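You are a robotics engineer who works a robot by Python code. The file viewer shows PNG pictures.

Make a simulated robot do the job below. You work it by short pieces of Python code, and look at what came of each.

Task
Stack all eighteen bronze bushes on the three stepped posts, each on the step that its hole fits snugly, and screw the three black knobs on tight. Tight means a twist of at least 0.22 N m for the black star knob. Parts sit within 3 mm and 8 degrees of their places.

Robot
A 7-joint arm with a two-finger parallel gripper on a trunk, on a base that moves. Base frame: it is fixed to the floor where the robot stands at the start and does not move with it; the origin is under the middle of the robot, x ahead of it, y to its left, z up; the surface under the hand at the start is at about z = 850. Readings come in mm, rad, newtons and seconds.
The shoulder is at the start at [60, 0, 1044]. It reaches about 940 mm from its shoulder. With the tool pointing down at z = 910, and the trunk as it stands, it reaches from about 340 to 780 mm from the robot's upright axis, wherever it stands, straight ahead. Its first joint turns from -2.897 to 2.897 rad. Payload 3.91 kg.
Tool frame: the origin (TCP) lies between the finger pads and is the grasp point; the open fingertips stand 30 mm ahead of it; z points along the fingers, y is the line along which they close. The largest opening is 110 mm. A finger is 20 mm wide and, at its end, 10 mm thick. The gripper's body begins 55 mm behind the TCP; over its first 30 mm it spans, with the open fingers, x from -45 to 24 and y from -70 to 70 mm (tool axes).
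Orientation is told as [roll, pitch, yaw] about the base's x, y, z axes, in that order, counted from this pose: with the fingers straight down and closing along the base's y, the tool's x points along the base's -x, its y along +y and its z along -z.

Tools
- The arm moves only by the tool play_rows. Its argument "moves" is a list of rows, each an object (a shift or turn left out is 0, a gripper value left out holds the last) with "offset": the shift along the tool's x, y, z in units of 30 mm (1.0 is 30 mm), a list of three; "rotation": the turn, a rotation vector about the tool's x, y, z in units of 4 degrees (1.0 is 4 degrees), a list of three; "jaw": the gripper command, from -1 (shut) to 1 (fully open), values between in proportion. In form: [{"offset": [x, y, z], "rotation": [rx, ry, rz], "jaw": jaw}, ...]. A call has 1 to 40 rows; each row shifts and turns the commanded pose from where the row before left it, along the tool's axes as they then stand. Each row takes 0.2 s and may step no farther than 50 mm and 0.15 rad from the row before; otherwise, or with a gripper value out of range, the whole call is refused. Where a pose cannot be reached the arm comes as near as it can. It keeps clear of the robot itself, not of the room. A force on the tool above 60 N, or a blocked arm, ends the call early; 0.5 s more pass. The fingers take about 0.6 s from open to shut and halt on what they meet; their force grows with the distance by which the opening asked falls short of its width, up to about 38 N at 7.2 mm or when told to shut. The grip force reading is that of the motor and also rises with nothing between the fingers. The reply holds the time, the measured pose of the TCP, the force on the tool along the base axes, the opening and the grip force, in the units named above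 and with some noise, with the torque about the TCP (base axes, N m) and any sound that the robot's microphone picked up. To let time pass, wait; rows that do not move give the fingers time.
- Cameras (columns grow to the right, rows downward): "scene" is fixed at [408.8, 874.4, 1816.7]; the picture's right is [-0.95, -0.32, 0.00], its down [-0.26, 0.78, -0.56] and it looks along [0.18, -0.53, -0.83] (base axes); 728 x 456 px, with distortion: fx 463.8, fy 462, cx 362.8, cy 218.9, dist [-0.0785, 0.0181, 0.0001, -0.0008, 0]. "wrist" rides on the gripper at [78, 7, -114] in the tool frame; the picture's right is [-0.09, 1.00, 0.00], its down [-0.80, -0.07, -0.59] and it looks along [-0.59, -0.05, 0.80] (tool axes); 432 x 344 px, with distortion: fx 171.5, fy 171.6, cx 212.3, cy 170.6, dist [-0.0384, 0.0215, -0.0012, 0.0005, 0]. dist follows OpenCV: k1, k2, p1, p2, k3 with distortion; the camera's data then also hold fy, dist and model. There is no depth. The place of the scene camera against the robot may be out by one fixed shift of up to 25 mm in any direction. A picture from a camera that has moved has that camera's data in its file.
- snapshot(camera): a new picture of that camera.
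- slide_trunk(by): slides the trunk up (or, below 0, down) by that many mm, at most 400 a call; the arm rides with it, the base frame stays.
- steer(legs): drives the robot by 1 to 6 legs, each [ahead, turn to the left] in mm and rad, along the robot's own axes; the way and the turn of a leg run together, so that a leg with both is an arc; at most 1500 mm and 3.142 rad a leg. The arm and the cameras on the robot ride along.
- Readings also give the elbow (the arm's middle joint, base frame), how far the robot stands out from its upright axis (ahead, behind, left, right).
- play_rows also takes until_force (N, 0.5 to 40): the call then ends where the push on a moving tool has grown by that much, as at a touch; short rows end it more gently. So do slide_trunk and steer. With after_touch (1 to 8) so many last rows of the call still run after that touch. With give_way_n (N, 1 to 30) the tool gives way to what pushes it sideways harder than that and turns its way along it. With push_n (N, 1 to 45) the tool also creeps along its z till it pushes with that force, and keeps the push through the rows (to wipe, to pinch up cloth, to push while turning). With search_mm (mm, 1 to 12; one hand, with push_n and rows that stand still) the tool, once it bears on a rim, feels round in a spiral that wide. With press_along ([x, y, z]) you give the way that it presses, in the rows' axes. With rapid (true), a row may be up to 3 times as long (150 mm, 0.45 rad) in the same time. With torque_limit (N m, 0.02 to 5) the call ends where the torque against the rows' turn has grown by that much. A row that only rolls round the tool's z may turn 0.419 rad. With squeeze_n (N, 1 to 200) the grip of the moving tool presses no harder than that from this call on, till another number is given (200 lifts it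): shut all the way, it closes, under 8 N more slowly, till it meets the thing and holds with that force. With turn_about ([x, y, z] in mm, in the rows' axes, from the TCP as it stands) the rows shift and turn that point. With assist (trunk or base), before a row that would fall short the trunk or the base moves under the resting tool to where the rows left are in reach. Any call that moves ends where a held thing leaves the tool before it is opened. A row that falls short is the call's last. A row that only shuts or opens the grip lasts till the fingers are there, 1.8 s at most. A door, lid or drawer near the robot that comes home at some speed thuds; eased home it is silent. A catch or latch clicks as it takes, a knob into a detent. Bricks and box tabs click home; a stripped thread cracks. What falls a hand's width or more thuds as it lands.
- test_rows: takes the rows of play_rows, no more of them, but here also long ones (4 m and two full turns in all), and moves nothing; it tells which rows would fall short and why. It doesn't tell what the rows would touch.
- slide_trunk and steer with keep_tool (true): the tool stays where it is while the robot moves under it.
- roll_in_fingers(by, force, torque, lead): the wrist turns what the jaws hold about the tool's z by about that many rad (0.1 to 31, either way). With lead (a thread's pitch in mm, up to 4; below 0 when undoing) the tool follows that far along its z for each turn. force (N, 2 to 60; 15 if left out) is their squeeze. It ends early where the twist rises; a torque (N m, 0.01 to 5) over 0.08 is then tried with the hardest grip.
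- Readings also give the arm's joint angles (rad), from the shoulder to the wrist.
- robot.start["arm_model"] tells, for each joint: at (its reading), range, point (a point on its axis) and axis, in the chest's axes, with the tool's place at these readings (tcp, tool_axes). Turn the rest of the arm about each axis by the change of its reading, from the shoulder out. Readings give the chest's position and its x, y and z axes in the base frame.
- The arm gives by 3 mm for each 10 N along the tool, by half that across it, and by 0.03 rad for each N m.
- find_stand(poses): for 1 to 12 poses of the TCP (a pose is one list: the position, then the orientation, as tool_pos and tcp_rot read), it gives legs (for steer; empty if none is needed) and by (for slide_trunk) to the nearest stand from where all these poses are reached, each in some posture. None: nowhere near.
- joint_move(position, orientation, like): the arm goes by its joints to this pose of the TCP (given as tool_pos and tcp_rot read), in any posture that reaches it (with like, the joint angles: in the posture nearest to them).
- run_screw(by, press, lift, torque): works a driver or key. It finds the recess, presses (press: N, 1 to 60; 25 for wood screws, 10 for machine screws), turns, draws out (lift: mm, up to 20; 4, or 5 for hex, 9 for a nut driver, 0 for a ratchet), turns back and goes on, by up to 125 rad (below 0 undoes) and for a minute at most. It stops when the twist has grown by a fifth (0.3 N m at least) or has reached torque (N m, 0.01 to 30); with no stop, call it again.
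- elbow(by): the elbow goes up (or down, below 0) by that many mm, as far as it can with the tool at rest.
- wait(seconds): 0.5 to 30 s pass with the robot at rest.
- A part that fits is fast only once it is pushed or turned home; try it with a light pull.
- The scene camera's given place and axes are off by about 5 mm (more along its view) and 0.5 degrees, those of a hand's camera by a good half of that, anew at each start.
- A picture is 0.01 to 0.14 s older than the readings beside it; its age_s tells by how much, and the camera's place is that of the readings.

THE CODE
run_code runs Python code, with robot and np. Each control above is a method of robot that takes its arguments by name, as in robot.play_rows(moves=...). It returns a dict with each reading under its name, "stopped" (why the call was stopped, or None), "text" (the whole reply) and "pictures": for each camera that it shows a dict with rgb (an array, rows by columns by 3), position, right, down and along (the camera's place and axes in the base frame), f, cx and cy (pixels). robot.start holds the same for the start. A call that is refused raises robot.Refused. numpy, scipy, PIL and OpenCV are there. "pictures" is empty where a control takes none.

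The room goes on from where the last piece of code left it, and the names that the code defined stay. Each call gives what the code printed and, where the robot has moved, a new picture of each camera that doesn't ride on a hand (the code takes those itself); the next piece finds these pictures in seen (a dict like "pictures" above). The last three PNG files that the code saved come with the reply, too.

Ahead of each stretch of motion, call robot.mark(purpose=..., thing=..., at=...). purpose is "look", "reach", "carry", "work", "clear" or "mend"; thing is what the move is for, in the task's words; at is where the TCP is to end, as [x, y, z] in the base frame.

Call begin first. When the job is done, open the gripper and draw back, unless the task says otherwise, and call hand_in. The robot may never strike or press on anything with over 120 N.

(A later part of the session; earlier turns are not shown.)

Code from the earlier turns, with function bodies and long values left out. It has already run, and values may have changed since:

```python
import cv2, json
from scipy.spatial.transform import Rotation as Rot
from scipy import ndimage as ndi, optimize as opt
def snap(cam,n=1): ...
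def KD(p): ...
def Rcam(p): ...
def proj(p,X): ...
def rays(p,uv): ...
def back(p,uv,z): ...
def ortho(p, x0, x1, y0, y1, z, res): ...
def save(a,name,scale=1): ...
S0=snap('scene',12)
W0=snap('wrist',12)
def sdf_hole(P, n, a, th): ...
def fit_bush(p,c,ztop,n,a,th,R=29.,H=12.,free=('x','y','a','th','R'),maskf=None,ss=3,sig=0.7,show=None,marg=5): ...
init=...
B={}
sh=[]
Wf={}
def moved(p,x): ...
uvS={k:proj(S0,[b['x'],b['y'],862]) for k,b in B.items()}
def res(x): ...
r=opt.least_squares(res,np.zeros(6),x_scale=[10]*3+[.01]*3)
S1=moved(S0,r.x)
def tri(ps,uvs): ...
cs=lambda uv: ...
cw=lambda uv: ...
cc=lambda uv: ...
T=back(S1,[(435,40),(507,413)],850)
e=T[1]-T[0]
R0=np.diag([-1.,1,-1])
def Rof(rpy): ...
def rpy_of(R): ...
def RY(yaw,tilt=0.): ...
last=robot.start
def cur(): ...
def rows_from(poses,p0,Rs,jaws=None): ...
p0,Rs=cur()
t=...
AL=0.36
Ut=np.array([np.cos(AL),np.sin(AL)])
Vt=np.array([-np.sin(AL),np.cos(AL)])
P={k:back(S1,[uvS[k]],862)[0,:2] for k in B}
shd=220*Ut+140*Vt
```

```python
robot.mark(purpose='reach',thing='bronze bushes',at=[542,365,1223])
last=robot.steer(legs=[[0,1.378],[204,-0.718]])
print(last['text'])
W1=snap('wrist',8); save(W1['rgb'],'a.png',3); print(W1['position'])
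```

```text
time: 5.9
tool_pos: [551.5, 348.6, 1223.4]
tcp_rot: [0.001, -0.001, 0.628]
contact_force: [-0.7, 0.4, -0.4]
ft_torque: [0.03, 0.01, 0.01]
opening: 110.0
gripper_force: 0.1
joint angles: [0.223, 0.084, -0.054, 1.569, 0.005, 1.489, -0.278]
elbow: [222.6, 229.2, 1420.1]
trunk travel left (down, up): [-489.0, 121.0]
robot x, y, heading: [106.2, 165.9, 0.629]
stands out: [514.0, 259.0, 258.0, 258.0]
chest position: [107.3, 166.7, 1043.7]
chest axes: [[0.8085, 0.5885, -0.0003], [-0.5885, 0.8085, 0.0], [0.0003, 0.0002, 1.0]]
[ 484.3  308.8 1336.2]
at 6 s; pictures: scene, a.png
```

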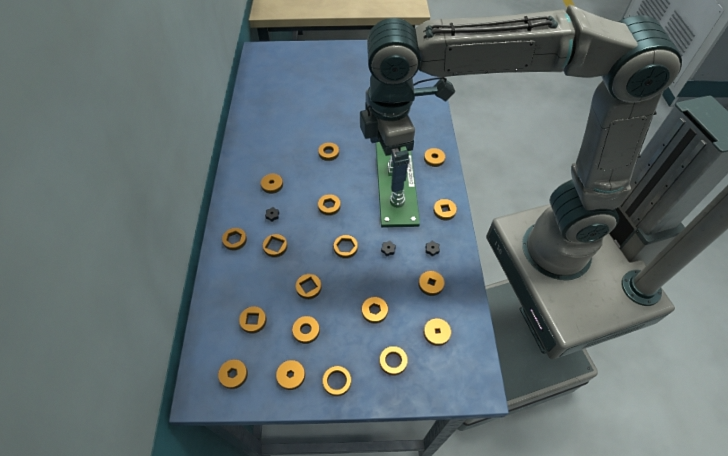

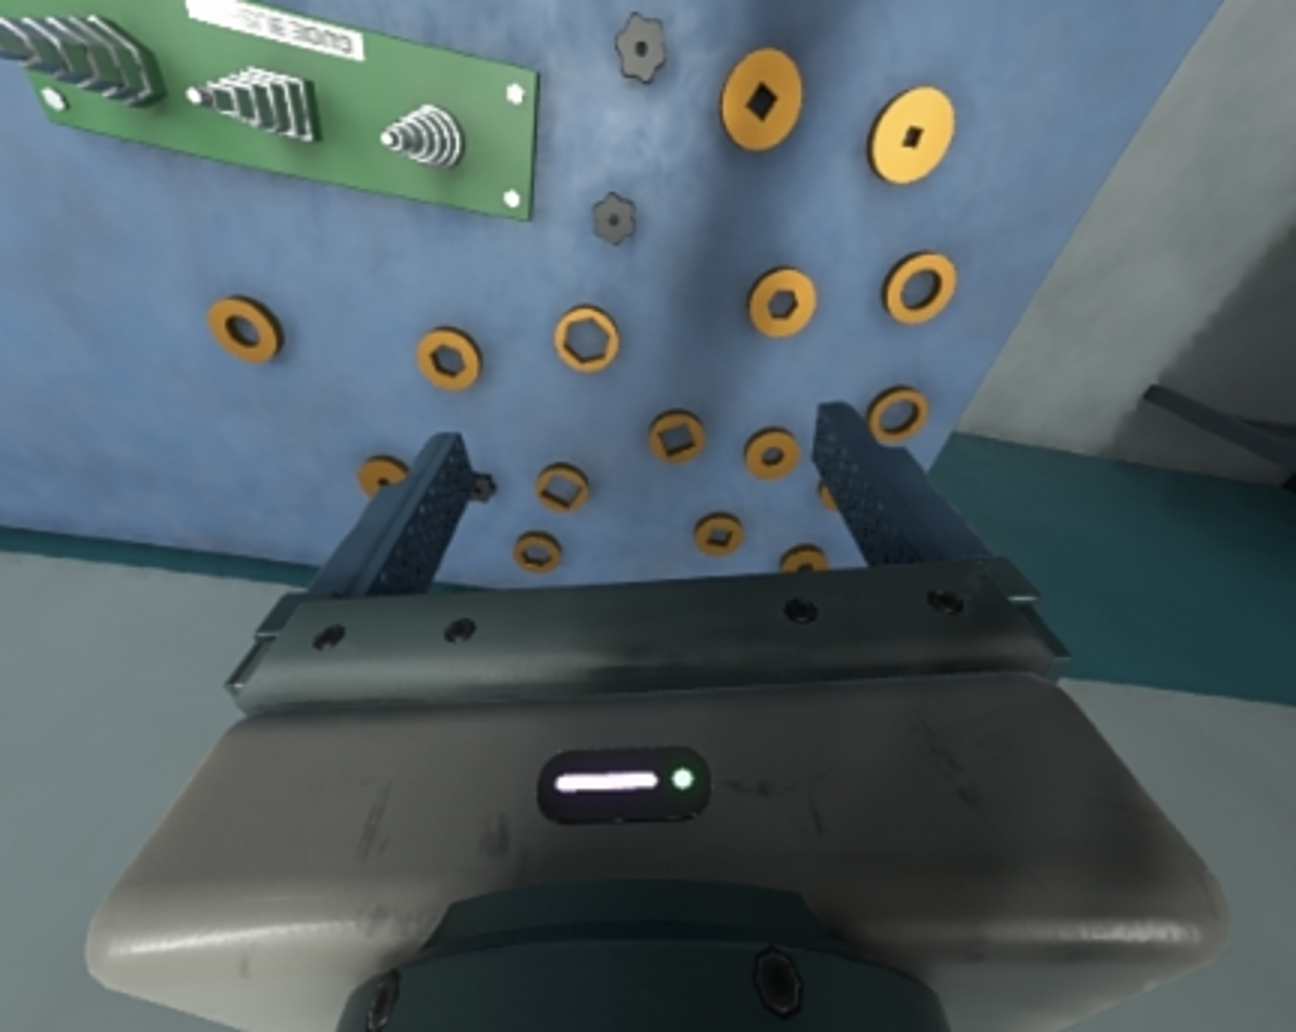

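```python
W1f={}
for k in ['R3','H3','H1','H4','R2','S5','S6','S2','R4','S1','H2','S3']:
    b=B[k]; f=fit_bush(W1,P[k],862,int(b['n']),b['a'],b['th'],free=('x','y','a','th','R','sig'),ss=4,marg=8)
    W1f[k]=f; print(k,f,round(f['x']-P[k][0],1),round(f['y']-P[k][1],1))
print('round tip',tri([W0,W1],[cw((1024,376)),cw((387,138))]))
print('sq tip',tri([W0,W1],[cw((887,430)),cw((194,95))]))
print('plate corner',tri([W1,W0],[cw((538,71)),cw((1043,248))]))
print('plate corner',tri([W1,W0],[cw((530,220)),cw((1044,349))]))
for k in ['R3','H3','H1','S1','S2']:
    print(k,tri([W0,W1],[proj(W0,[Wf[k]['x'],Wf[k]['y'],862]),proj(W1,[W1f[k]['x'],W1f[k]['y'],862])]))
save(W1['rgb'][0:80,0:190],'a.png',8)
p0,Rs=cur(); print(Rs.T@(W1['position']-p0), Rs.T@Rcam(W1))
print(Rof(robot.start['tcp_rot']).T@(W0['position']-robot.start['tool_pos']),Rof(robot.start['tcp_rot']).T@Rcam(W0))
```

```text
R3 {'x': 794.692, 'y': 68.948, 'z': 862.0, 'a': 14.347, 'th': 0.0, 'R': 28.713, 'H': 12.0, 'sig': 0.592, 'rms': 4.455, 'n': 0.0} 1.0 2.6
H3 {'x': 724.289, 'y': 242.024, 'z': 862.0, 'a': 14.515, 'th': 0.139, 'R': 28.741, 'H': 12.0, 'sig': 0.537, 'rms': 4.253, 'n': 6.0} 0.3 2.9
H1 {'x': 640.198, 'y': 345.933, 'z': 862.0, 'a': 19.604, 'th': 0.782, 'R': 28.812, 'H': 12.0, 'sig': 0.525, 'rms': 5.52, 'n': 6.0} -0.4 2.8
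H4 {'x': 522.129, 'y': 479.242, 'z': 862.0, 'a': 12.084, 'th': 0.508, 'R': 28.705, 'H': 12.0, 'sig': 0.499, 'rms': 5.945, 'n': 6.0} -0.7 2.3
R2 {'x': 449.305, 'y': 574.956, 'z': 862.0, 'a': 17.024, 'th': 0.0, 'R': 28.791, 'H': 12.0, 'sig': 0.528, 'rms': 5.54, 'n': 0.0} -1.1 2.5
S5 {'x': 420.336, 'y': 374.155, 'z': 862.0, 'a': 8.231, 'th': 1.524, 'R': 28.831, 'H': 12.0, 'sig': 0.484, 'rms': 8.474, 'n': 4.0} -0.7 2.5
S6 {'x': 378.179, 'y': 484.43, 'z': 862.0, 'a': 5.655, 'th': 0.399, 'R': 28.796, 'H': 12.0, 'sig': 0.444, 'rms': 5.535, 'n': 4.0} -1.2 2.5
S2 {'x': 682.623, 'y': 473.625, 'z': 862.0, 'a': 15.317, 'th': 0.943, 'R': 28.511, 'H': 12.0, 'sig': 0.556, 'rms': 3.255, 'n': 4.0} -0.9 2.5
R4 {'x': 647.023, 'y': 571.608, 'z': 862.0, 'a': 11.497, 'th': 0.0, 'R': 28.459, 'H': 12.0, 'sig': 0.556, 'rms': 3.72, 'n': 0.0} -1.4 2.5
S1 {'x': 802.144, 'y': 399.371, 'z': 862.0, 'a': 17.717, 'th': 1.522, 'R': 28.763, 'H': 12.0, 'sig': 0.57, 'rms': 3.775, 'n': 4.0} -0.4 3.0
H2 {'x': 904.09, 'y': 414.833, 'z': 862.0, 'a': 16.544, 'th': 0.249, 'R': 28.811, 'H': 12.0, 'sig': 0.552, 'rms': 3.939, 'n': 6.0} -0.9 3.1
S3 {'x': 765.601, 'y': 588.93, 'z': 862.0, 'a': 12.71, 'th': 0.314, 'R': 28.594, 'H': 12.0, 'sig': 0.553, 'rms': 2.822, 'n': 4.0} -1.5 2.3
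round tip (array([562.16131662, 178.49681935, 956.9644992 ]), [array([-0.03,  0.07]), array([ 0.05, -0.07])])
sq tip (array([599.57498391,  79.76617774, 958.734713  ]), [array([-0.03,  0.12]), array([ 0.1 , -0.14])])
plate corner (array([490.12604274, 226.99291923, 860.62771087]), [array([-0.54,  0.8 ]), array([ 0.43, -0.81])])
plate corner (array([578.67296143, 260.36989808, 860.77021586]), [array([-0.48,  0.62]), array([ 0.31, -0.68])])
R3 (array([796.66506807,  67.35214074, 858.68313022]), [array([-0.  ,  0.05]), array([ 0.04, -0.05])])
H3 (array([726.37695005, 241.44929927, 858.22869267]), [array([ 0.01, -0.05]), array([-0.04,  0.05])])
H1 (array([641.52331546, 346.04889345, 859.38268263]), [array([ 0.07, -0.15]), array([-0.11,  0.13])])
S1 (array([805.27787792, 400.12799392, 857.87879168]), [array([ 0.02, -0.09]), array([-0.06,  0.07])])
S2 (array([684.207574  , 474.34190411, 859.74434728]), [array([ 0.1 , -0.19]), array([-0.13,  0.15])])
[  77.64927762    7.38839737 -112.87037374] [[-0.08707984 -0.8023295  -0.59049511]
 [ 0.99619793 -0.06858287 -0.0537222 ]
 [ 0.00260506 -0.59292813  0.80525117]]
[  77.90582219    7.26467052 -113.12947199] [[-0.09002061 -0.80077751 -0.59215848]
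 [ 0.9959392  -0.07308517 -0.05257054]
 [-0.0011807  -0.59448628  0.80410489]]
at 6 s; pictures: a.png
```

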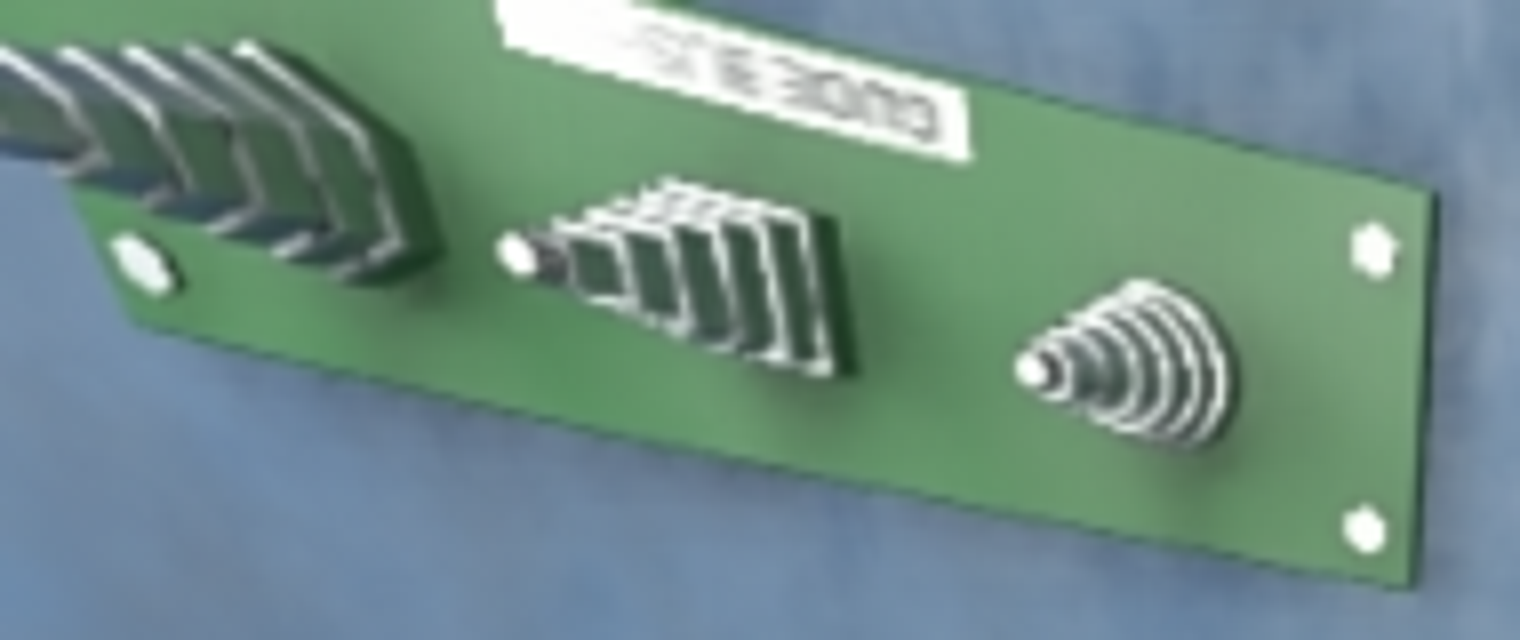

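```python
RCT=R0.T@Rcam(W0); PCT=np.array([78.0,7.1,-113.4])
def tool_from_cam(p):
    R=Rcam(p)@RCT.T; return p['position']-R@PCT,R
pt,Rt=tool_from_cam(W1); print(pt,rpy_of(Rt))
def crop_draw(p,box,sc,lines=(),pts=()):
    u0,v0,u1,v1=box
    im=cv2.resize(np.clip(p['rgb'][v0:v1,u0:u1],0,255).astype(np.uint8),None,fx=sc,fy=sc,interpolation=cv2.INTER_CUBIC)
    f=lambda X:(((proj(p,X)-[u0,v0]+.5)*sc-.5)*16).round().astype(np.int32)
    for L in lines: cv2.polylines(im,[f(np.array(L))],False,(255,0,0),1,cv2.LINE_AA,4)
    for X in pts: cv2.circle(im,tuple(int(a) for a in f(np.array(X))),40,(255,0,255),-1,cv2.LINE_AA,4)
    return im
def finger_lines(pt,Rt,op):
    L=[]
    for s in (-1,1):
        y=s*op/2
        L.append(np.array([[10,y,-20],[10,y,30],[-10,y,30],[-10,y,-20]])@Rt.T+pt)
        L.append(np.array([[10,y,30],[10,y+s*10,30],[10,y+s*10,0]])@Rt.T+pt)
    return L
g=dict(W1); g['rgb']=255*(W1['rgb']/255)**0.6
a=crop_draw(g,(100,125,180,205),9,finger_lines(pt,Rt,110)); b=crop_draw(g,(255,120,335,200),9,finger_lines(pt,Rt,110))
pt,Rt=tool_from_cam(W0); g=dict(W0); g['rgb']=255*(W0['rgb']/255)**0.6
c=crop_draw(g,(100,125,180,205),9); d=crop_draw(g,(255,120,335,200),9)
save(np.vstack([np.hstack([a,b]),np.hstack([c,d])]),'a.png')
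S=snap('scene',6); save(S['rgb'][60:220,345:470],'b.png',7)
```

```text
[ 551.59383048  348.84886007 1222.79100923] [-1.59947012e-03  2.62768880e-04  6.29950544e-01]
at 6 s; pictures: a.png, b.png
```

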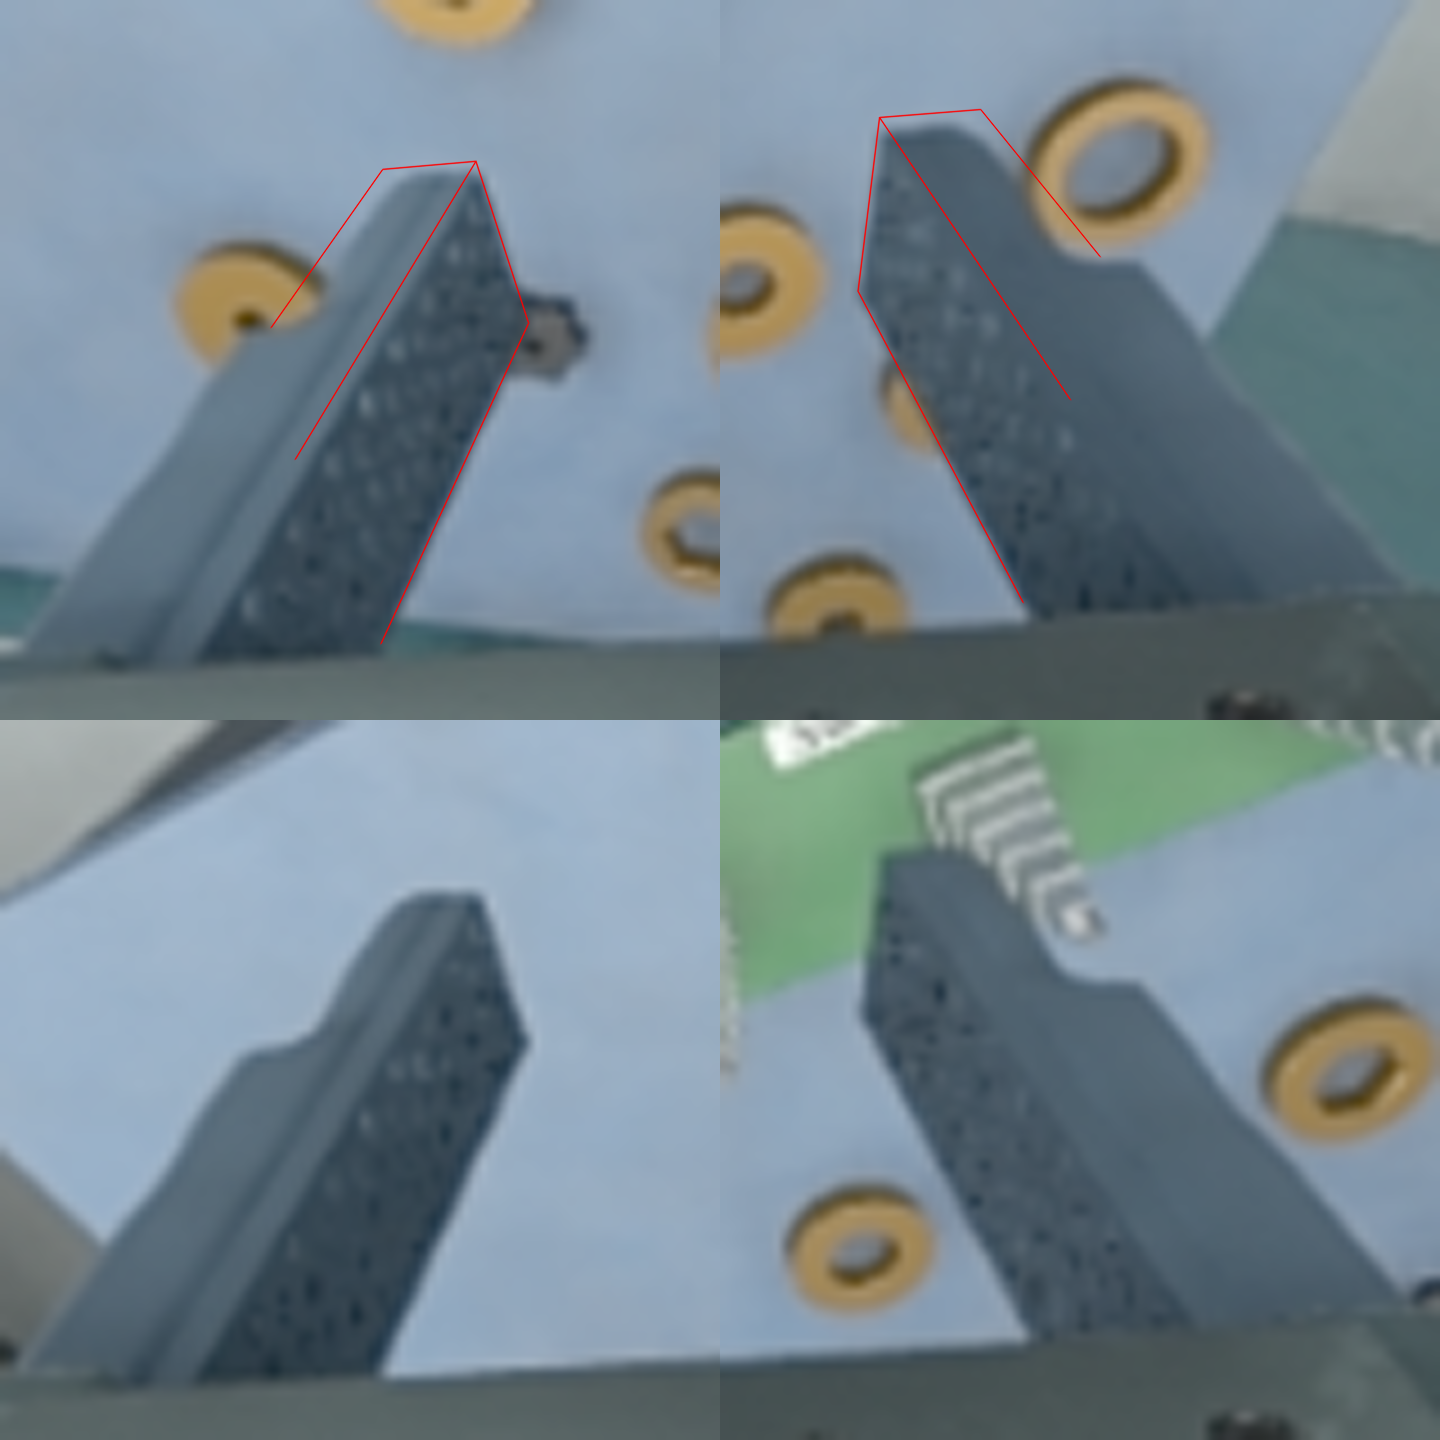

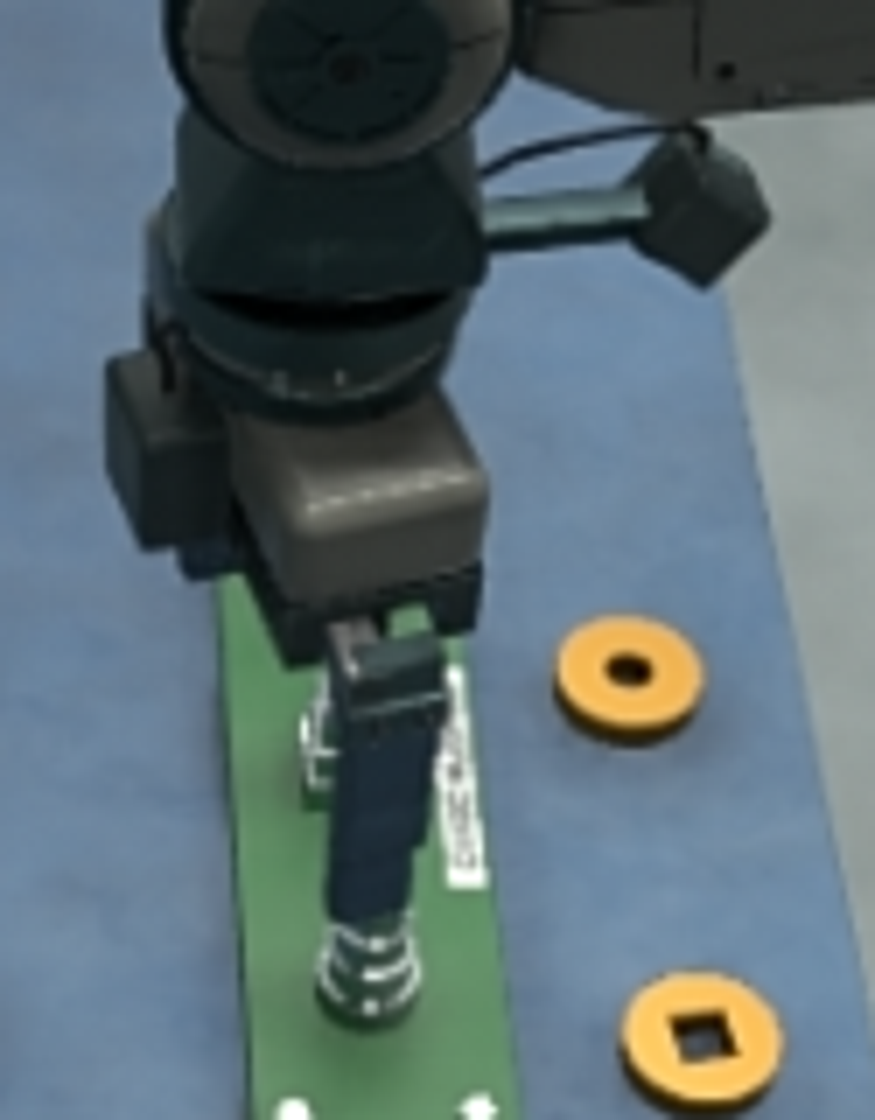

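```python
TILT=np.radians(25); ZT=849.5
LOG=[]
def jaw_of(op): return float(np.clip(op/55-1,-1,1))
def brief(r):
    print('t',r['time'],'pos',r['tool_pos'],'rot',r['tcp_rot'],'F',r['contact_force'],'T',r['ft_torque'],'op',r['opening'],'gf',r['gripper_force'],'stop',r['stopped'])
def plan(way,blend=40,vmax=44.,wmax=0.135,acc=0.4,start=None):
    # way: list of [x,y,z,roll,pitch,yaw]; returns sampled poses on a rounded, eased path
    W=np.array([start]+list(way),float)
    dist=lambda d:np.maximum(np.linalg.norm(d[...,:3],axis=-1)/vmax,np.linalg.norm(d[...,3:],axis=-1)/wmax)
    bl=np.broadcast_to(blend,(max(len(W)-2,1),))
    pts=[W[0]]
    for i in range(1,len(W)-1):
        a,b=W[i-1]-W[i],W[i+1]-W[i]; r=bl[i-1]/vmax
        A=W[i]+a*min(r/max(dist(a),1e-9),0.5 if i>1 else 0.9); Bq=W[i]+b*min(r/max(dist(b),1e-9),0.5 if i<len(W)-2 else 0.9)
        for t in np.linspace(0,1,15): pts.append((1-t)**2*A+2*t*(1-t)*W[i]+t*t*Bq)
    pts.append(W[-1]); pts=np.array(pts); s=np.r_[0,np.cumsum(dist(np.diff(pts,axis=0))+1e-9)]; L=s[-1]
    n=1
    while True:
        v=np.minimum(1,np.minimum(np.arange(1,n+1),np.arange(n,0,-1))*acc-acc*0.3)
        if v.sum()>=L: break
        n+=1
    ss_=np.cumsum(v)*L/v.sum()
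    return np.stack([np.interp(ss_,s,pts[:,j]) for j in range(6)],1)
def state(): 
    return np.r_[last['tool_pos'],last['tcp_rot']].astype(float)
def go(way,op=None,start=None,test=False,hold=0,opfrom=0,blend=40,vmax=44.,wmax=.135,quiet=False,**kw):
    global last,CMD
    st=state() if start is None else np.array(start,float)
    Q=plan(way,blend,vmax,wmax,start=st)
    Q=np.vstack([Q]+[Q[-1:]]*hold)
    rows=rows_from([(q[:3],Rof(q[3:])) for q in Q],st[:3],Rof(st[3:]),None if op is None else [jaw_of(op) if i>=opfrom else None for i in range(len(Q))])
    t=robot.test_rows(moves=rows)
    if test: print(len(rows),t['text']); return t['every row is in reach']
    assert t['every row is in reach'],t['text']
    last=robot.play_rows(moves=rows,**kw); CMD=Q[-1].copy()
    LOG.append((st,CMD,{k:v for k,v in last.items() if k!='pictures'}))
    if not quiet: brief(last); print('   err',(state()-CMD).round(3).tolist())
    return last
def tcp_for(c,zbot,yaw,tilt=TILT):
    # TCP pose that holds a bush whose axis is at c and whose underside is at zbot
    s,co=np.sin(tilt),np.cos(tilt)
    h=30*s-np.sign(tilt)*3.7*min(1,abs(tilt)/TILT); up=30*co+10*abs(s)+1.5
    return np.array([c[0]+h*np.cos(yaw),c[1]+h*np.sin(yaw),zbot+up,0,tilt,yaw])
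def up(q,dz): q=np.array(q,float); q[2]+=dz; return q
for k in P: P[k]=P[k]+[-0.7,2.6]
g=tcp_for(P['R1'],ZT,0.45)
robot.mark(purpose='reach',thing='bronze bush (largest round hole)',at=g[:3].tolist())
go([up(g,140),up(g,45)],op=76,blend=70)
print(last['text'])
VIEWS=[]
def look(tag,n=6):
    p=snap('wrist',n); p['tag']=tag; p['state']=state(); VIEWS.append(p); return p
W=look('preR1'); save(W['rgb'],'a.png',3)
pt,Rt=tool_from_cam(W); print(pt,rpy_of(Rt))
sh=[];print(fit_bush(W,P['R1'],ZT+12,0,19.6,0,free=('x','y','a','R','H','sig'),show=sh),P['R1']); save(sh[0],'b.png',5)
```

```text
Traceback (most recent call last):
  File "code10", line 49, in <module>
    go([up(g,140),up(g,45)],op=76,blend=70)
    ~~^^^^^^^^^^^^^^^^^^^^^^^^^^^^^^^^^^^^^
  File "code10", line 35, in go
    assert t['every row is in reach'],t['text']
           ~^^^^^^^^^^^^^^^^^^^^^^^^^
AssertionError: every row is in reach
at 6 s; pictures: scene
```

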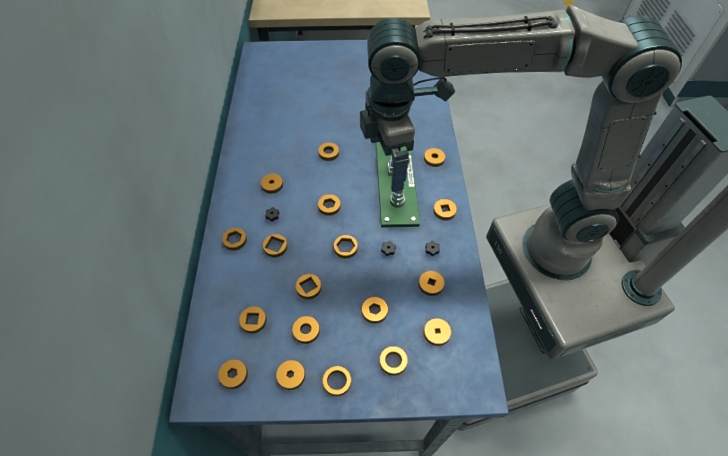

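```python
def go(way,op=None,start=None,test=False,hold=0,opfrom=0,blend=40,vmax=44.,wmax=.135,quiet=False,**kw):
    global last,CMD
    st=state() if start is None else np.array(start,float)
    Q=plan(way,blend,vmax,wmax,start=st)
    Q=np.vstack([Q]+[Q[-1:]]*hold)
    rows=rows_from([(q[:3],Rof(q[3:])) for q in Q],st[:3],Rof(st[3:]),None if op is None else [jaw_of(op) if i>=opfrom else None for i in range(len(Q))])
    t=robot.test_rows(moves=rows); ok=t['text'].startswith('every row')
    if test: print(len(rows),t['text']); return ok
    assert ok,t['text']
    last=robot.play_rows(moves=rows,**kw); CMD=Q[-1].copy()
    LOG.append((st,CMD,{k:v for k,v in last.items() if k!='pictures'}))
    if not quiet: brief(last); print('   err',(state()-CMD).round(3).tolist())
    return last
go([up(g,140),up(g,45)],op=76,blend=70)
print(last['text'])
VIEWS=[]
def look(tag,n=6):
    p=snap('wrist',n); p['tag']=tag; p['state']=state(); VIEWS.append(p); return p
W=look('preR1'); save(W['rgb'],'a.png',3)
pt,Rt=tool_from_cam(W); print(pt,rpy_of(Rt))
sh=[];print(fit_bush(W,P['R1'],ZT+12,0,19.6,0,free=('x','y','a','R','H','sig'),show=sh),P['R1']); save(sh[0],'b.png',5)
```

```text
t 9.0 pos [553.2, 655.9, 926.7] rot [-0.004, 0.437, 0.45] F [-0.6, 0.1, -1.3] T [0.02, -0.02, -0.02] op 76.3 gf 0.1 stop None
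   err [-0.373, -0.546, -0.715, -0.004, 0.001, 0.0]
time: 9.0
tool_pos: [553.2, 655.9, 926.7]
tcp_rot: [-0.004, 0.437, 0.45]
contact_force: [-0.6, 0.1, -1.3]
ft_torque: [0.02, -0.02, -0.02]
opening: 76.3
gripper_force: 0.1
joint angles: [-0.143, 1.028, 0.073, 0.925, 0.091, 1.6, 0.356]
elbow: [399.9, 448.3, 1209.1]
joints allow a turn about the tool's z of: [2.967, -3.665]
trunk travel left (down, up): [-489.0, 121.0]
robot x, y, heading: [106.2, 165.9, 0.629]
stands out: [790.0, 259.0, 258.0, 258.0]
chest position: [107.0, 166.6, 1043.7]
chest axes: [[0.8085, 0.5884, 0.0], [-0.5884, 0.8085, -0.0001], [-0.0001, 0.0001, 1.0]]
[553.37086223 656.02677913 928.15033204] [-0.00240997  0.43747549  0.45116255]
{'x': 545.922, 'y': 653.807, 'z': 861.5, 'a': 21.817, 'th': 0.0, 'R': 27.466, 'H': 28.981, 'sig': 0.733, 'rms': 12.664, 'n': 0.0} [545.4886812  652.54040503]
at 9 s; pictures: scene, a.png, b.png
```

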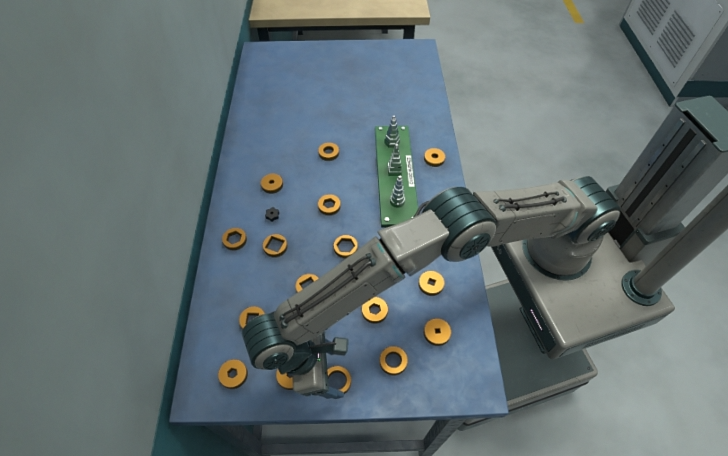

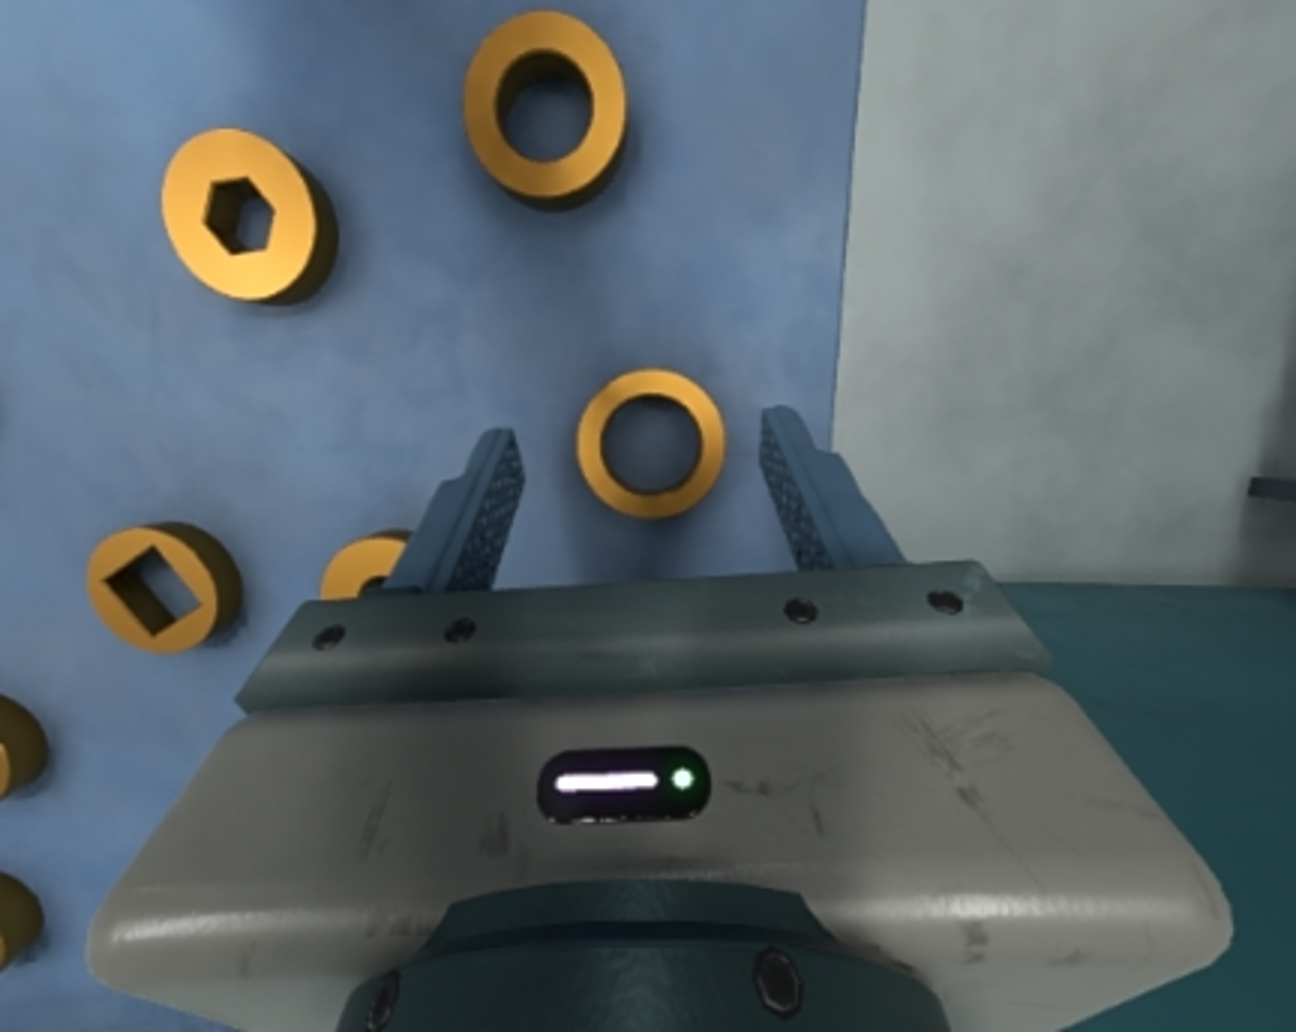

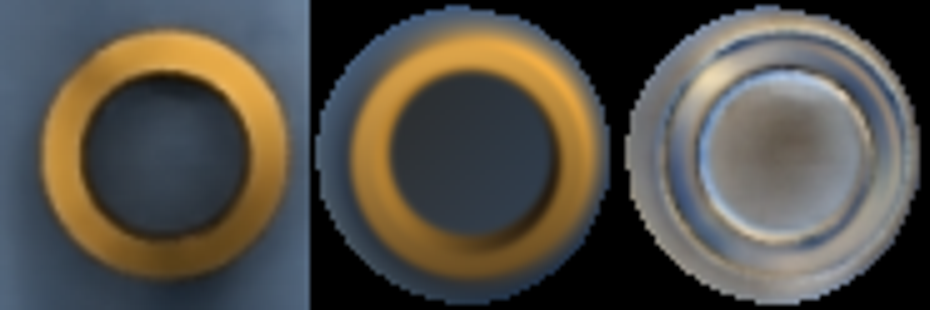

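```python
def outline(n,a,th,N=72,cut=0.75):
    if n==0:
        t=np.linspace(0,2*np.pi,N,endpoint=False); nn=np.c_[np.cos(t),np.sin(t)]; return a*nn,nn
    Ps=[];Ns=[];hl=a*np.tan(np.pi/n)
    for k in range(n):
        nn=np.array([np.cos(th+2*np.pi*k/n),np.sin(th+2*np.pi*k/n)]); tt=np.array([-nn[1],nn[0]])
        for s in np.linspace(-1,1,N//n)*max(hl-1.8,hl*.5): Ps.append(a*nn+s*tt); Ns.append(nn)
    return np.array(Ps),np.array(Ns)
def edges(p,ch,X,Nn,rng,thr=8):
    # X: 3D points, Nn: 3D normals pointing from bright to dark. Returns subpixel edge points
    uv=proj(p,X); T=np.cross([0,0,1.],Nn); t=proj(p,X+0.1*T)-uv; nn=proj(p,X+0.1*Nn)-uv
    m=np.c_[t[:,1],-t[:,0]]; m/=np.linalg.norm(m,axis=1)[:,None]; m*=np.sign((m*nn).sum(1))[:,None]
    s=np.arange(-rng-1.5,rng+1.51,0.125); Q=uv[:,None]+s[None,:,None]*m[:,None]
    pr=ndi.map_coordinates(ch,[Q[...,1],Q[...,0]],order=3,mode='nearest',prefilter=False)
    gr=-ndi.gaussian_filter1d(pr,3,axis=1,order=1)*8
    gi=gr.copy(); gi[:,np.abs(s)>rng]=-1e9; i=gi.argmax(1); gm=gr[np.arange(len(i)),i]
    w=np.clip(gr-0.4*gm[:,None],0,None)*(np.abs(s[None]-s[i][:,None])<1.5); e=(w*s).sum(1)/(w.sum(1)+1e-9)
    out=uv+e[:,None]*m; hh,ww=ch.shape
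    ok=(gm>thr)&(np.abs(s[i])<rng-.1)&(out[:,0]>2)&(out[:,0]<ww-3)&(out[:,1]>2)&(out[:,1]<hh-3)
    if ww==432: ok&=out[:,1]<198.5-(out[:,0]-100)*0.058
    return out,ok
def efit(p,c,z,n,a,th,R=28.8,rngs=(4,2,1.5),search=False,same=True):
    im=p['rgb']; ch=ndi.spline_filter(im[...,0]*1.0-0.3*im[...,2],3)
    x=np.array([c[0],c[1],R,a,th,0,0],float)
    z3=lambda A,zz:np.c_[A,np.full(len(A),zz)]
    for it,rng in enumerate((rngs[0],)+tuple(rngs)):
        Po,No=outline(0,x[2],0,120); eo,ok=edges(p,ch,z3(Po+x[:2],z),z3(No,0),rng); eo=eo[ok]; Xo=back(p,eo,z)[:,:2]
        if it==0:
            r=opt.least_squares(lambda y:np.linalg.norm(Xo-y,axis=1)-R,x[:2],loss='cauchy',f_scale=.7); x[:2]=r.x
            if search and n:
                best=[]
                for t_ in th+np.radians(np.arange(-180/n,180/n,2)):
                    Ph,Nh=outline(n,a,t_); f=lambda d:ndi.map_coordinates(ch,proj(p,z3(Ph+x[:2]+d*Nh,z)).T[::-1],order=3,prefilter=False)
                    best.append(((f(.8)-f(-.8)).mean(),t_))
                x[4]=max(best)[1]
            continue
        Ph,Nh=outline(n,x[3],x[4]); eh,ok=edges(p,ch,z3(Ph+x[:2],z),z3(-Nh,0),min(rng,2.5)); eh=eh[ok]; Xh=back(p,eh,z)[:,:2]
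        fn=lambda y:np.r_[np.linalg.norm(Xo-y[:2],axis=1)-y[2],sdf_hole(Xh-y[:2]-y[5:7],n,y[3],y[4]),y[5:7]*(100 if same else 0.001),(y[4]-th)*1e-3]
        r=opt.least_squares(fn,x,loss='cauchy',f_scale=.3,x_scale=[1,1,1,1,.05,1,1]); x=r.x
    return dict(c=x[:2],R=x[2],a=x[3],th=x[4],off=x[5:7],n=n,z=z,mad=np.median(np.abs(r.fun)),no=len(eo),nh=len(eh),eo=eo,eh=eh)
def pf(f): return 'c %.2f %.2f R %.2f a %.2f th %.2f mad %.3f n %d/%d'%(*f['c'],f['R'],f['a'],np.degrees(f['th']),f['mad'],f['no'],f['nh'])
for k in ['R1','R2','H4','S3']:
    b=B[k]; f=efit(W,P[k],ZT+12,int(b['n']),b['a'],b['th']); print(k,pf(f),(f['c']-P[k]).round(1))
    if k!='R1': print('   ',fit_bush(W,f['c'],ZT+12,int(b['n']),f['a'],f['th'],R=f['R'],free=('H','sig')))
AM=robot.start['arm_model']
def fk(q,r):
    R=np.eye(3);t=np.zeros(3)
    for i in range(7):
        Ri=Rot.from_rotvec(np.array(AM['axis'][i])/np.linalg.norm(AM['axis'][i])*(q[i]-AM['at'][i])).as_matrix(); pi=np.array(AM['point'][i])
        t=t+R@(pi-Ri@pi); R=R@Ri
    C=np.array(r['chest axes']).T
    return np.array(r['chest position'])+C@(R@AM['tcp']+t),C@R@np.array(AM['tool_axes']).T
for i in range(3):
    last=robot.wait(seconds=0.5); w=snap('wrist'); pt,Rt=tool_from_cam(w); a,b=fk(last['joint angles'],last)
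    print(state(),pt.round(2),rpy_of(Rt).round(4),a.round(2),rpy_of(b).round(4),last['contact_force'],pf(efit(w,P['R1'],ZT+12,0,19.6,0)))
```

```text
R1 c 544.15 654.99 R 28.81 a 20.03 th 0.00 mad 0.072 n 120/72 [-1.3  2.5]
R2 c 447.33 576.16 R 28.86 a 17.55 th -0.00 mad 0.067 n 120/72 [-2.3  1.1]
    {'x': 447.335, 'y': 576.156, 'z': 861.5, 'a': 17.549, 'th': -0.0, 'R': 28.861, 'H': 15.098, 'sig': 0.623, 'rms': 7.724, 'n': 0.0}
H4 c 520.98 479.44 R 28.96 a 12.42 th 29.21 mad 0.060 n 120/72 [-1.1 -0.1]
    {'x': 520.983, 'y': 479.441, 'z': 861.5, 'a': 12.417, 'th': 0.51, 'R': 28.957, 'H': 14.532, 'sig': 0.469, 'rms': 6.663, 'n': 6.0}
Traceback (most recent call last):
  File "code12", line 44, in <module>
    b=B[k]; f=efit(W,P[k],ZT+12,int(b['n']),b['a'],b['th']); print(k,pf(f),(f['c']-P[k]).round(1))
              ~~~~^^^^^^^^^^^^^^^^^^^^^^^^^^^^^^^^^^^^^^^^^
  File "code12", line 28, in efit
    Po,No=outline(0,x[2],0,120); eo,ok=edges(p,ch,z3(Po+x[:2],z),z3(No,0),rng); eo=eo[ok]; Xo=back(p,eo,z)[:,:2]
                                                                                              ~~~~^^^^^^^^
  File "code2", line 29, in back
    d=rays(p,uv); t=(z-p['position'][2])/d[:,2]
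  File "code2", line 26, in rays
    n=cv2.undistortPointsIter(uv,K,D,None,None,(cv2.TERM_CRITERIA_COUNT|cv2.TERM_CRITERIA_EPS,50,1e-9)).reshape(-1,2)
      ~~~~~~~~~~~~~~~~~~~~~~~^^^^^^^^^^^^^^^^^^^^^^^^^^^^^^^^^^^^^^^^^^^^^^^^^^^^^^^^^^^^^^^^^^^^^^^^^^
cv2.error: OpenCV(4.12.0) /io/opencv/modules/calib3d/src/undistort.dispatch.cpp:347: error: (-215:Assertion failed) CV_IS_MAT(_src) && CV_IS_MAT(_dst) && (_src->rows == 1 || _src->cols == 1) && (_dst->rows == 1 || _dst->cols == 1) && _src->cols + _src->rows - 1 == _dst->rows + _dst->cols - 1 && (CV_MAT_TYPE(_src->type) == CV_32FC2 || CV_MAT_TYPE(_src->type) == CV_64FC2) && (CV_MAT_TYPE(_dst->type) == CV_32FC2 || CV_MAT_TYPE(_dst->type) == CV_64FC2) in function 'cvUndistortPointsInternal'
at 9 s; pictures: none, as the robot has not moved
```

```python
AM=robot.start['arm_model']
def fk(q,r):
    R=np.eye(3);t=np.zeros(3)
    for i in range(7):
        Ri=Rot.from_rotvec(np.array(AM['axis'][i])/np.linalg.norm(AM['axis'][i])*(q[i]-AM['at'][i])).as_matrix(); pi=np.array(AM['point'][i])
        t=t+R@(pi-Ri@pi); R=R@Ri
    C=np.array(r['chest axes']).T
    return np.array(r['chest position'])+C@(R@AM['tcp']+t),C@R@np.array(AM['tool_axes']).T
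np.set_printoptions(suppress=True,linewidth=200,precision=4)
for i in range(4):
    if i: last=robot.wait(seconds=0.5)
    w=snap('wrist'); pt,Rt=tool_from_cam(w); a,b=fk(last['joint angles'],last)
    f=efit(w,P['R1'],ZT+12,0,19.6,0)
    print(state(),pt.round(2),rpy_of(Rt).round(4),a.round(2),rpy_of(b).round(4),last['contact_force'],pf(f),proj(w,[*f['c'],ZT+12]))
```

```text
[553.2   655.9   926.7    -0.004   0.437   0.45 ] [553.37 656.03 928.15] [-0.0024  0.4375  0.4512] [552.03 655.84 927.16] [-0.0016  0.4376  0.4502] [-0.6, 0.1, -1.3] c 544.15 655.00 R 28.82 a 20.03 th -0.00 mad 0.073 n 120/72 [216.4779 148.163 ]
[553.3   655.9   927.     -0.002   0.437   0.45 ] [553.42 656.08 928.36] [-0.0022  0.437   0.4513] [551.77 655.55 926.58] [-0.0024  0.4396  0.4499] [0.3, -0.4, -0.2] c 544.18 655.05 R 28.72 a 19.98 th 0.00 mad 0.081 n 120/72 [216.4804 148.1094]
[553.3   655.9   927.1    -0.002   0.437   0.45 ] [553.43 656.09 928.46] [-0.0022  0.4369  0.4514] [551.88 655.7  927.78] [-0.0017  0.4377  0.4503] [-0.3, 0.3, -0.9] c 544.17 655.05 R 28.72 a 19.97 th 0.00 mad 0.071 n 120/72 [216.4743 148.0818]
[553.3   656.    927.     -0.002   0.437   0.45 ] [553.42 656.09 928.46] [-0.0021  0.437   0.4514] [551.7  655.6  926.58] [-0.0024  0.4396  0.4501] [-1.1, 0.4, 0.7] c 544.18 655.03 R 28.72 a 19.97 th 0.00 mad 0.082 n 120/72 [216.446  148.0912]
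at 10 s; pictures: scene
```

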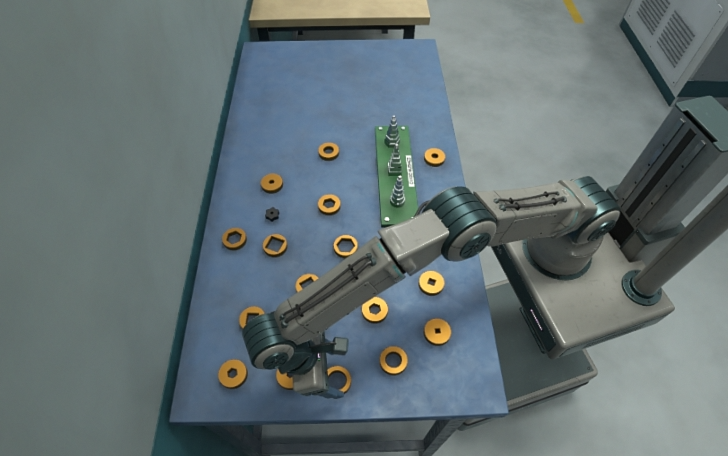

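```python
P['R1']=np.array([544.17,655.03])
g=tcp_for(P['R1'],849.3,0.45)
robot.mark(purpose='reach',thing='bronze bush (largest round hole)',at=g[:3].tolist())
go([g],vmax=12,until_force=4)
Wa=look('atR1'); fa=efit(Wa,P['R1'],861.5,0,20,0); print(pf(fa),tool_from_cam(Wa)[0])
def grip(sq=200):
    global last
    last=robot.play_rows(moves=[dict(jaw=-1)],squeeze_n=sq); brief(last)
grip()
Wb=look('gripR1'); fb=efit(Wb,P['R1'],861.5,0,20,0); print(pf(fb),tool_from_cam(Wb)[0])
save(Wb['rgb'],'a.png',3)
```

```text
t 12.7 pos [552.6, 660.6, 881.5] rot [-0.002, 0.437, 0.45] F [0.1, 1.2, 0.7] T [0.12, 0.03, -0.04] op 76.4 gf 0.5 stop None
   err [0.345, 1.665, -0.715, -0.002, 0.001, 0.0]
c 543.92 654.73 R 28.34 a 19.72 th -0.00 mad 0.057 n 120/72 [552.4708 659.3345 880.5529]
t 13.7 pos [552.7, 660.2, 881.4] rot [-0.002, 0.437, 0.45] F [-0.8, -0.8, 0.5] T [0.02, 0.02, -0.04] op 57.3 gf 38.3 stop None
c 543.88 654.99 R 28.46 a 19.85 th -0.00 mad 0.059 n 120/72 [552.531  659.0225 880.5482]
at 14 s; pictures: scene, a.png
```

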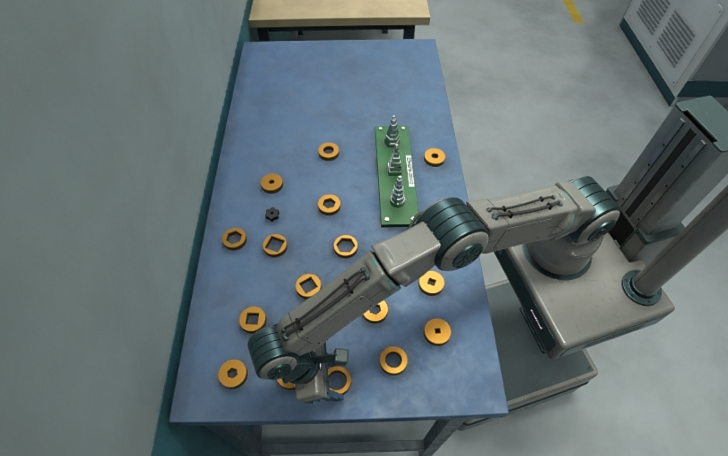

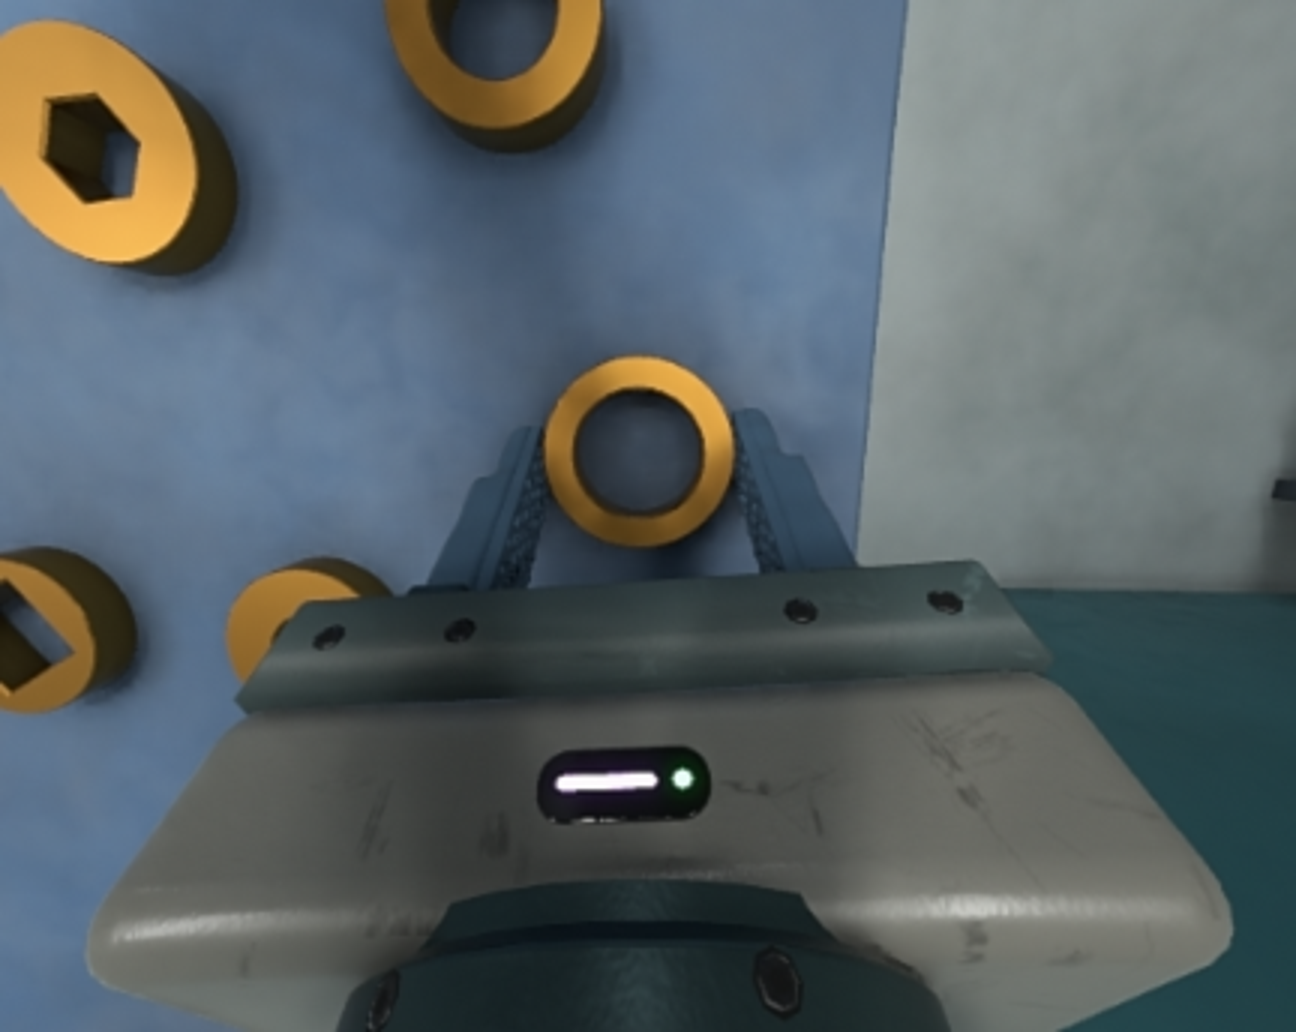

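```python
POST={'R':back(W1,[cw((387,138))],959)[0,:2],'S':back(W1,[cw((194,95))],959)[0,:2]}
POST['H']=2*POST['S']-POST['R']; print(POST)
t=tcp_for(POST['R'],972,AL)
robot.mark(purpose='carry',thing='bronze bush (largest round hole)',at=tcp_for(POST['R'],860,AL)[:3].tolist())
s=state(); s[3]=0
mid=up(t,25); mid[:2]+=(s[:2]-t[:2])*0.15
go([up(s,70),mid,t],blend=[45,35])
Wc=look('overR1'); save(Wc['rgb'],'a.png',3); save(Wc['rgb'][110:195,170:255],'b.png',12)
print(tool_from_cam(Wc)[0])
```

```text
{'R': array([561.8947, 179.149 ]), 'S': array([599.7936,  79.7947]), 'H': array([637.6926, -19.5597])}
t 17.2 pos [568.0, 178.7, 1003.4] rot [0.006, 0.432, 0.364] F [0.6, 1.0, -1.1] T [-0.01, 0.0, -0.02] op 57.3 gf 38.1 stop None
   err [-2.298, -3.612, -1.515, 0.006, -0.004, 0.004]
[ 569.7225  178.193  1004.3946]
at 17 s; pictures: scene, a.png, b.png
```

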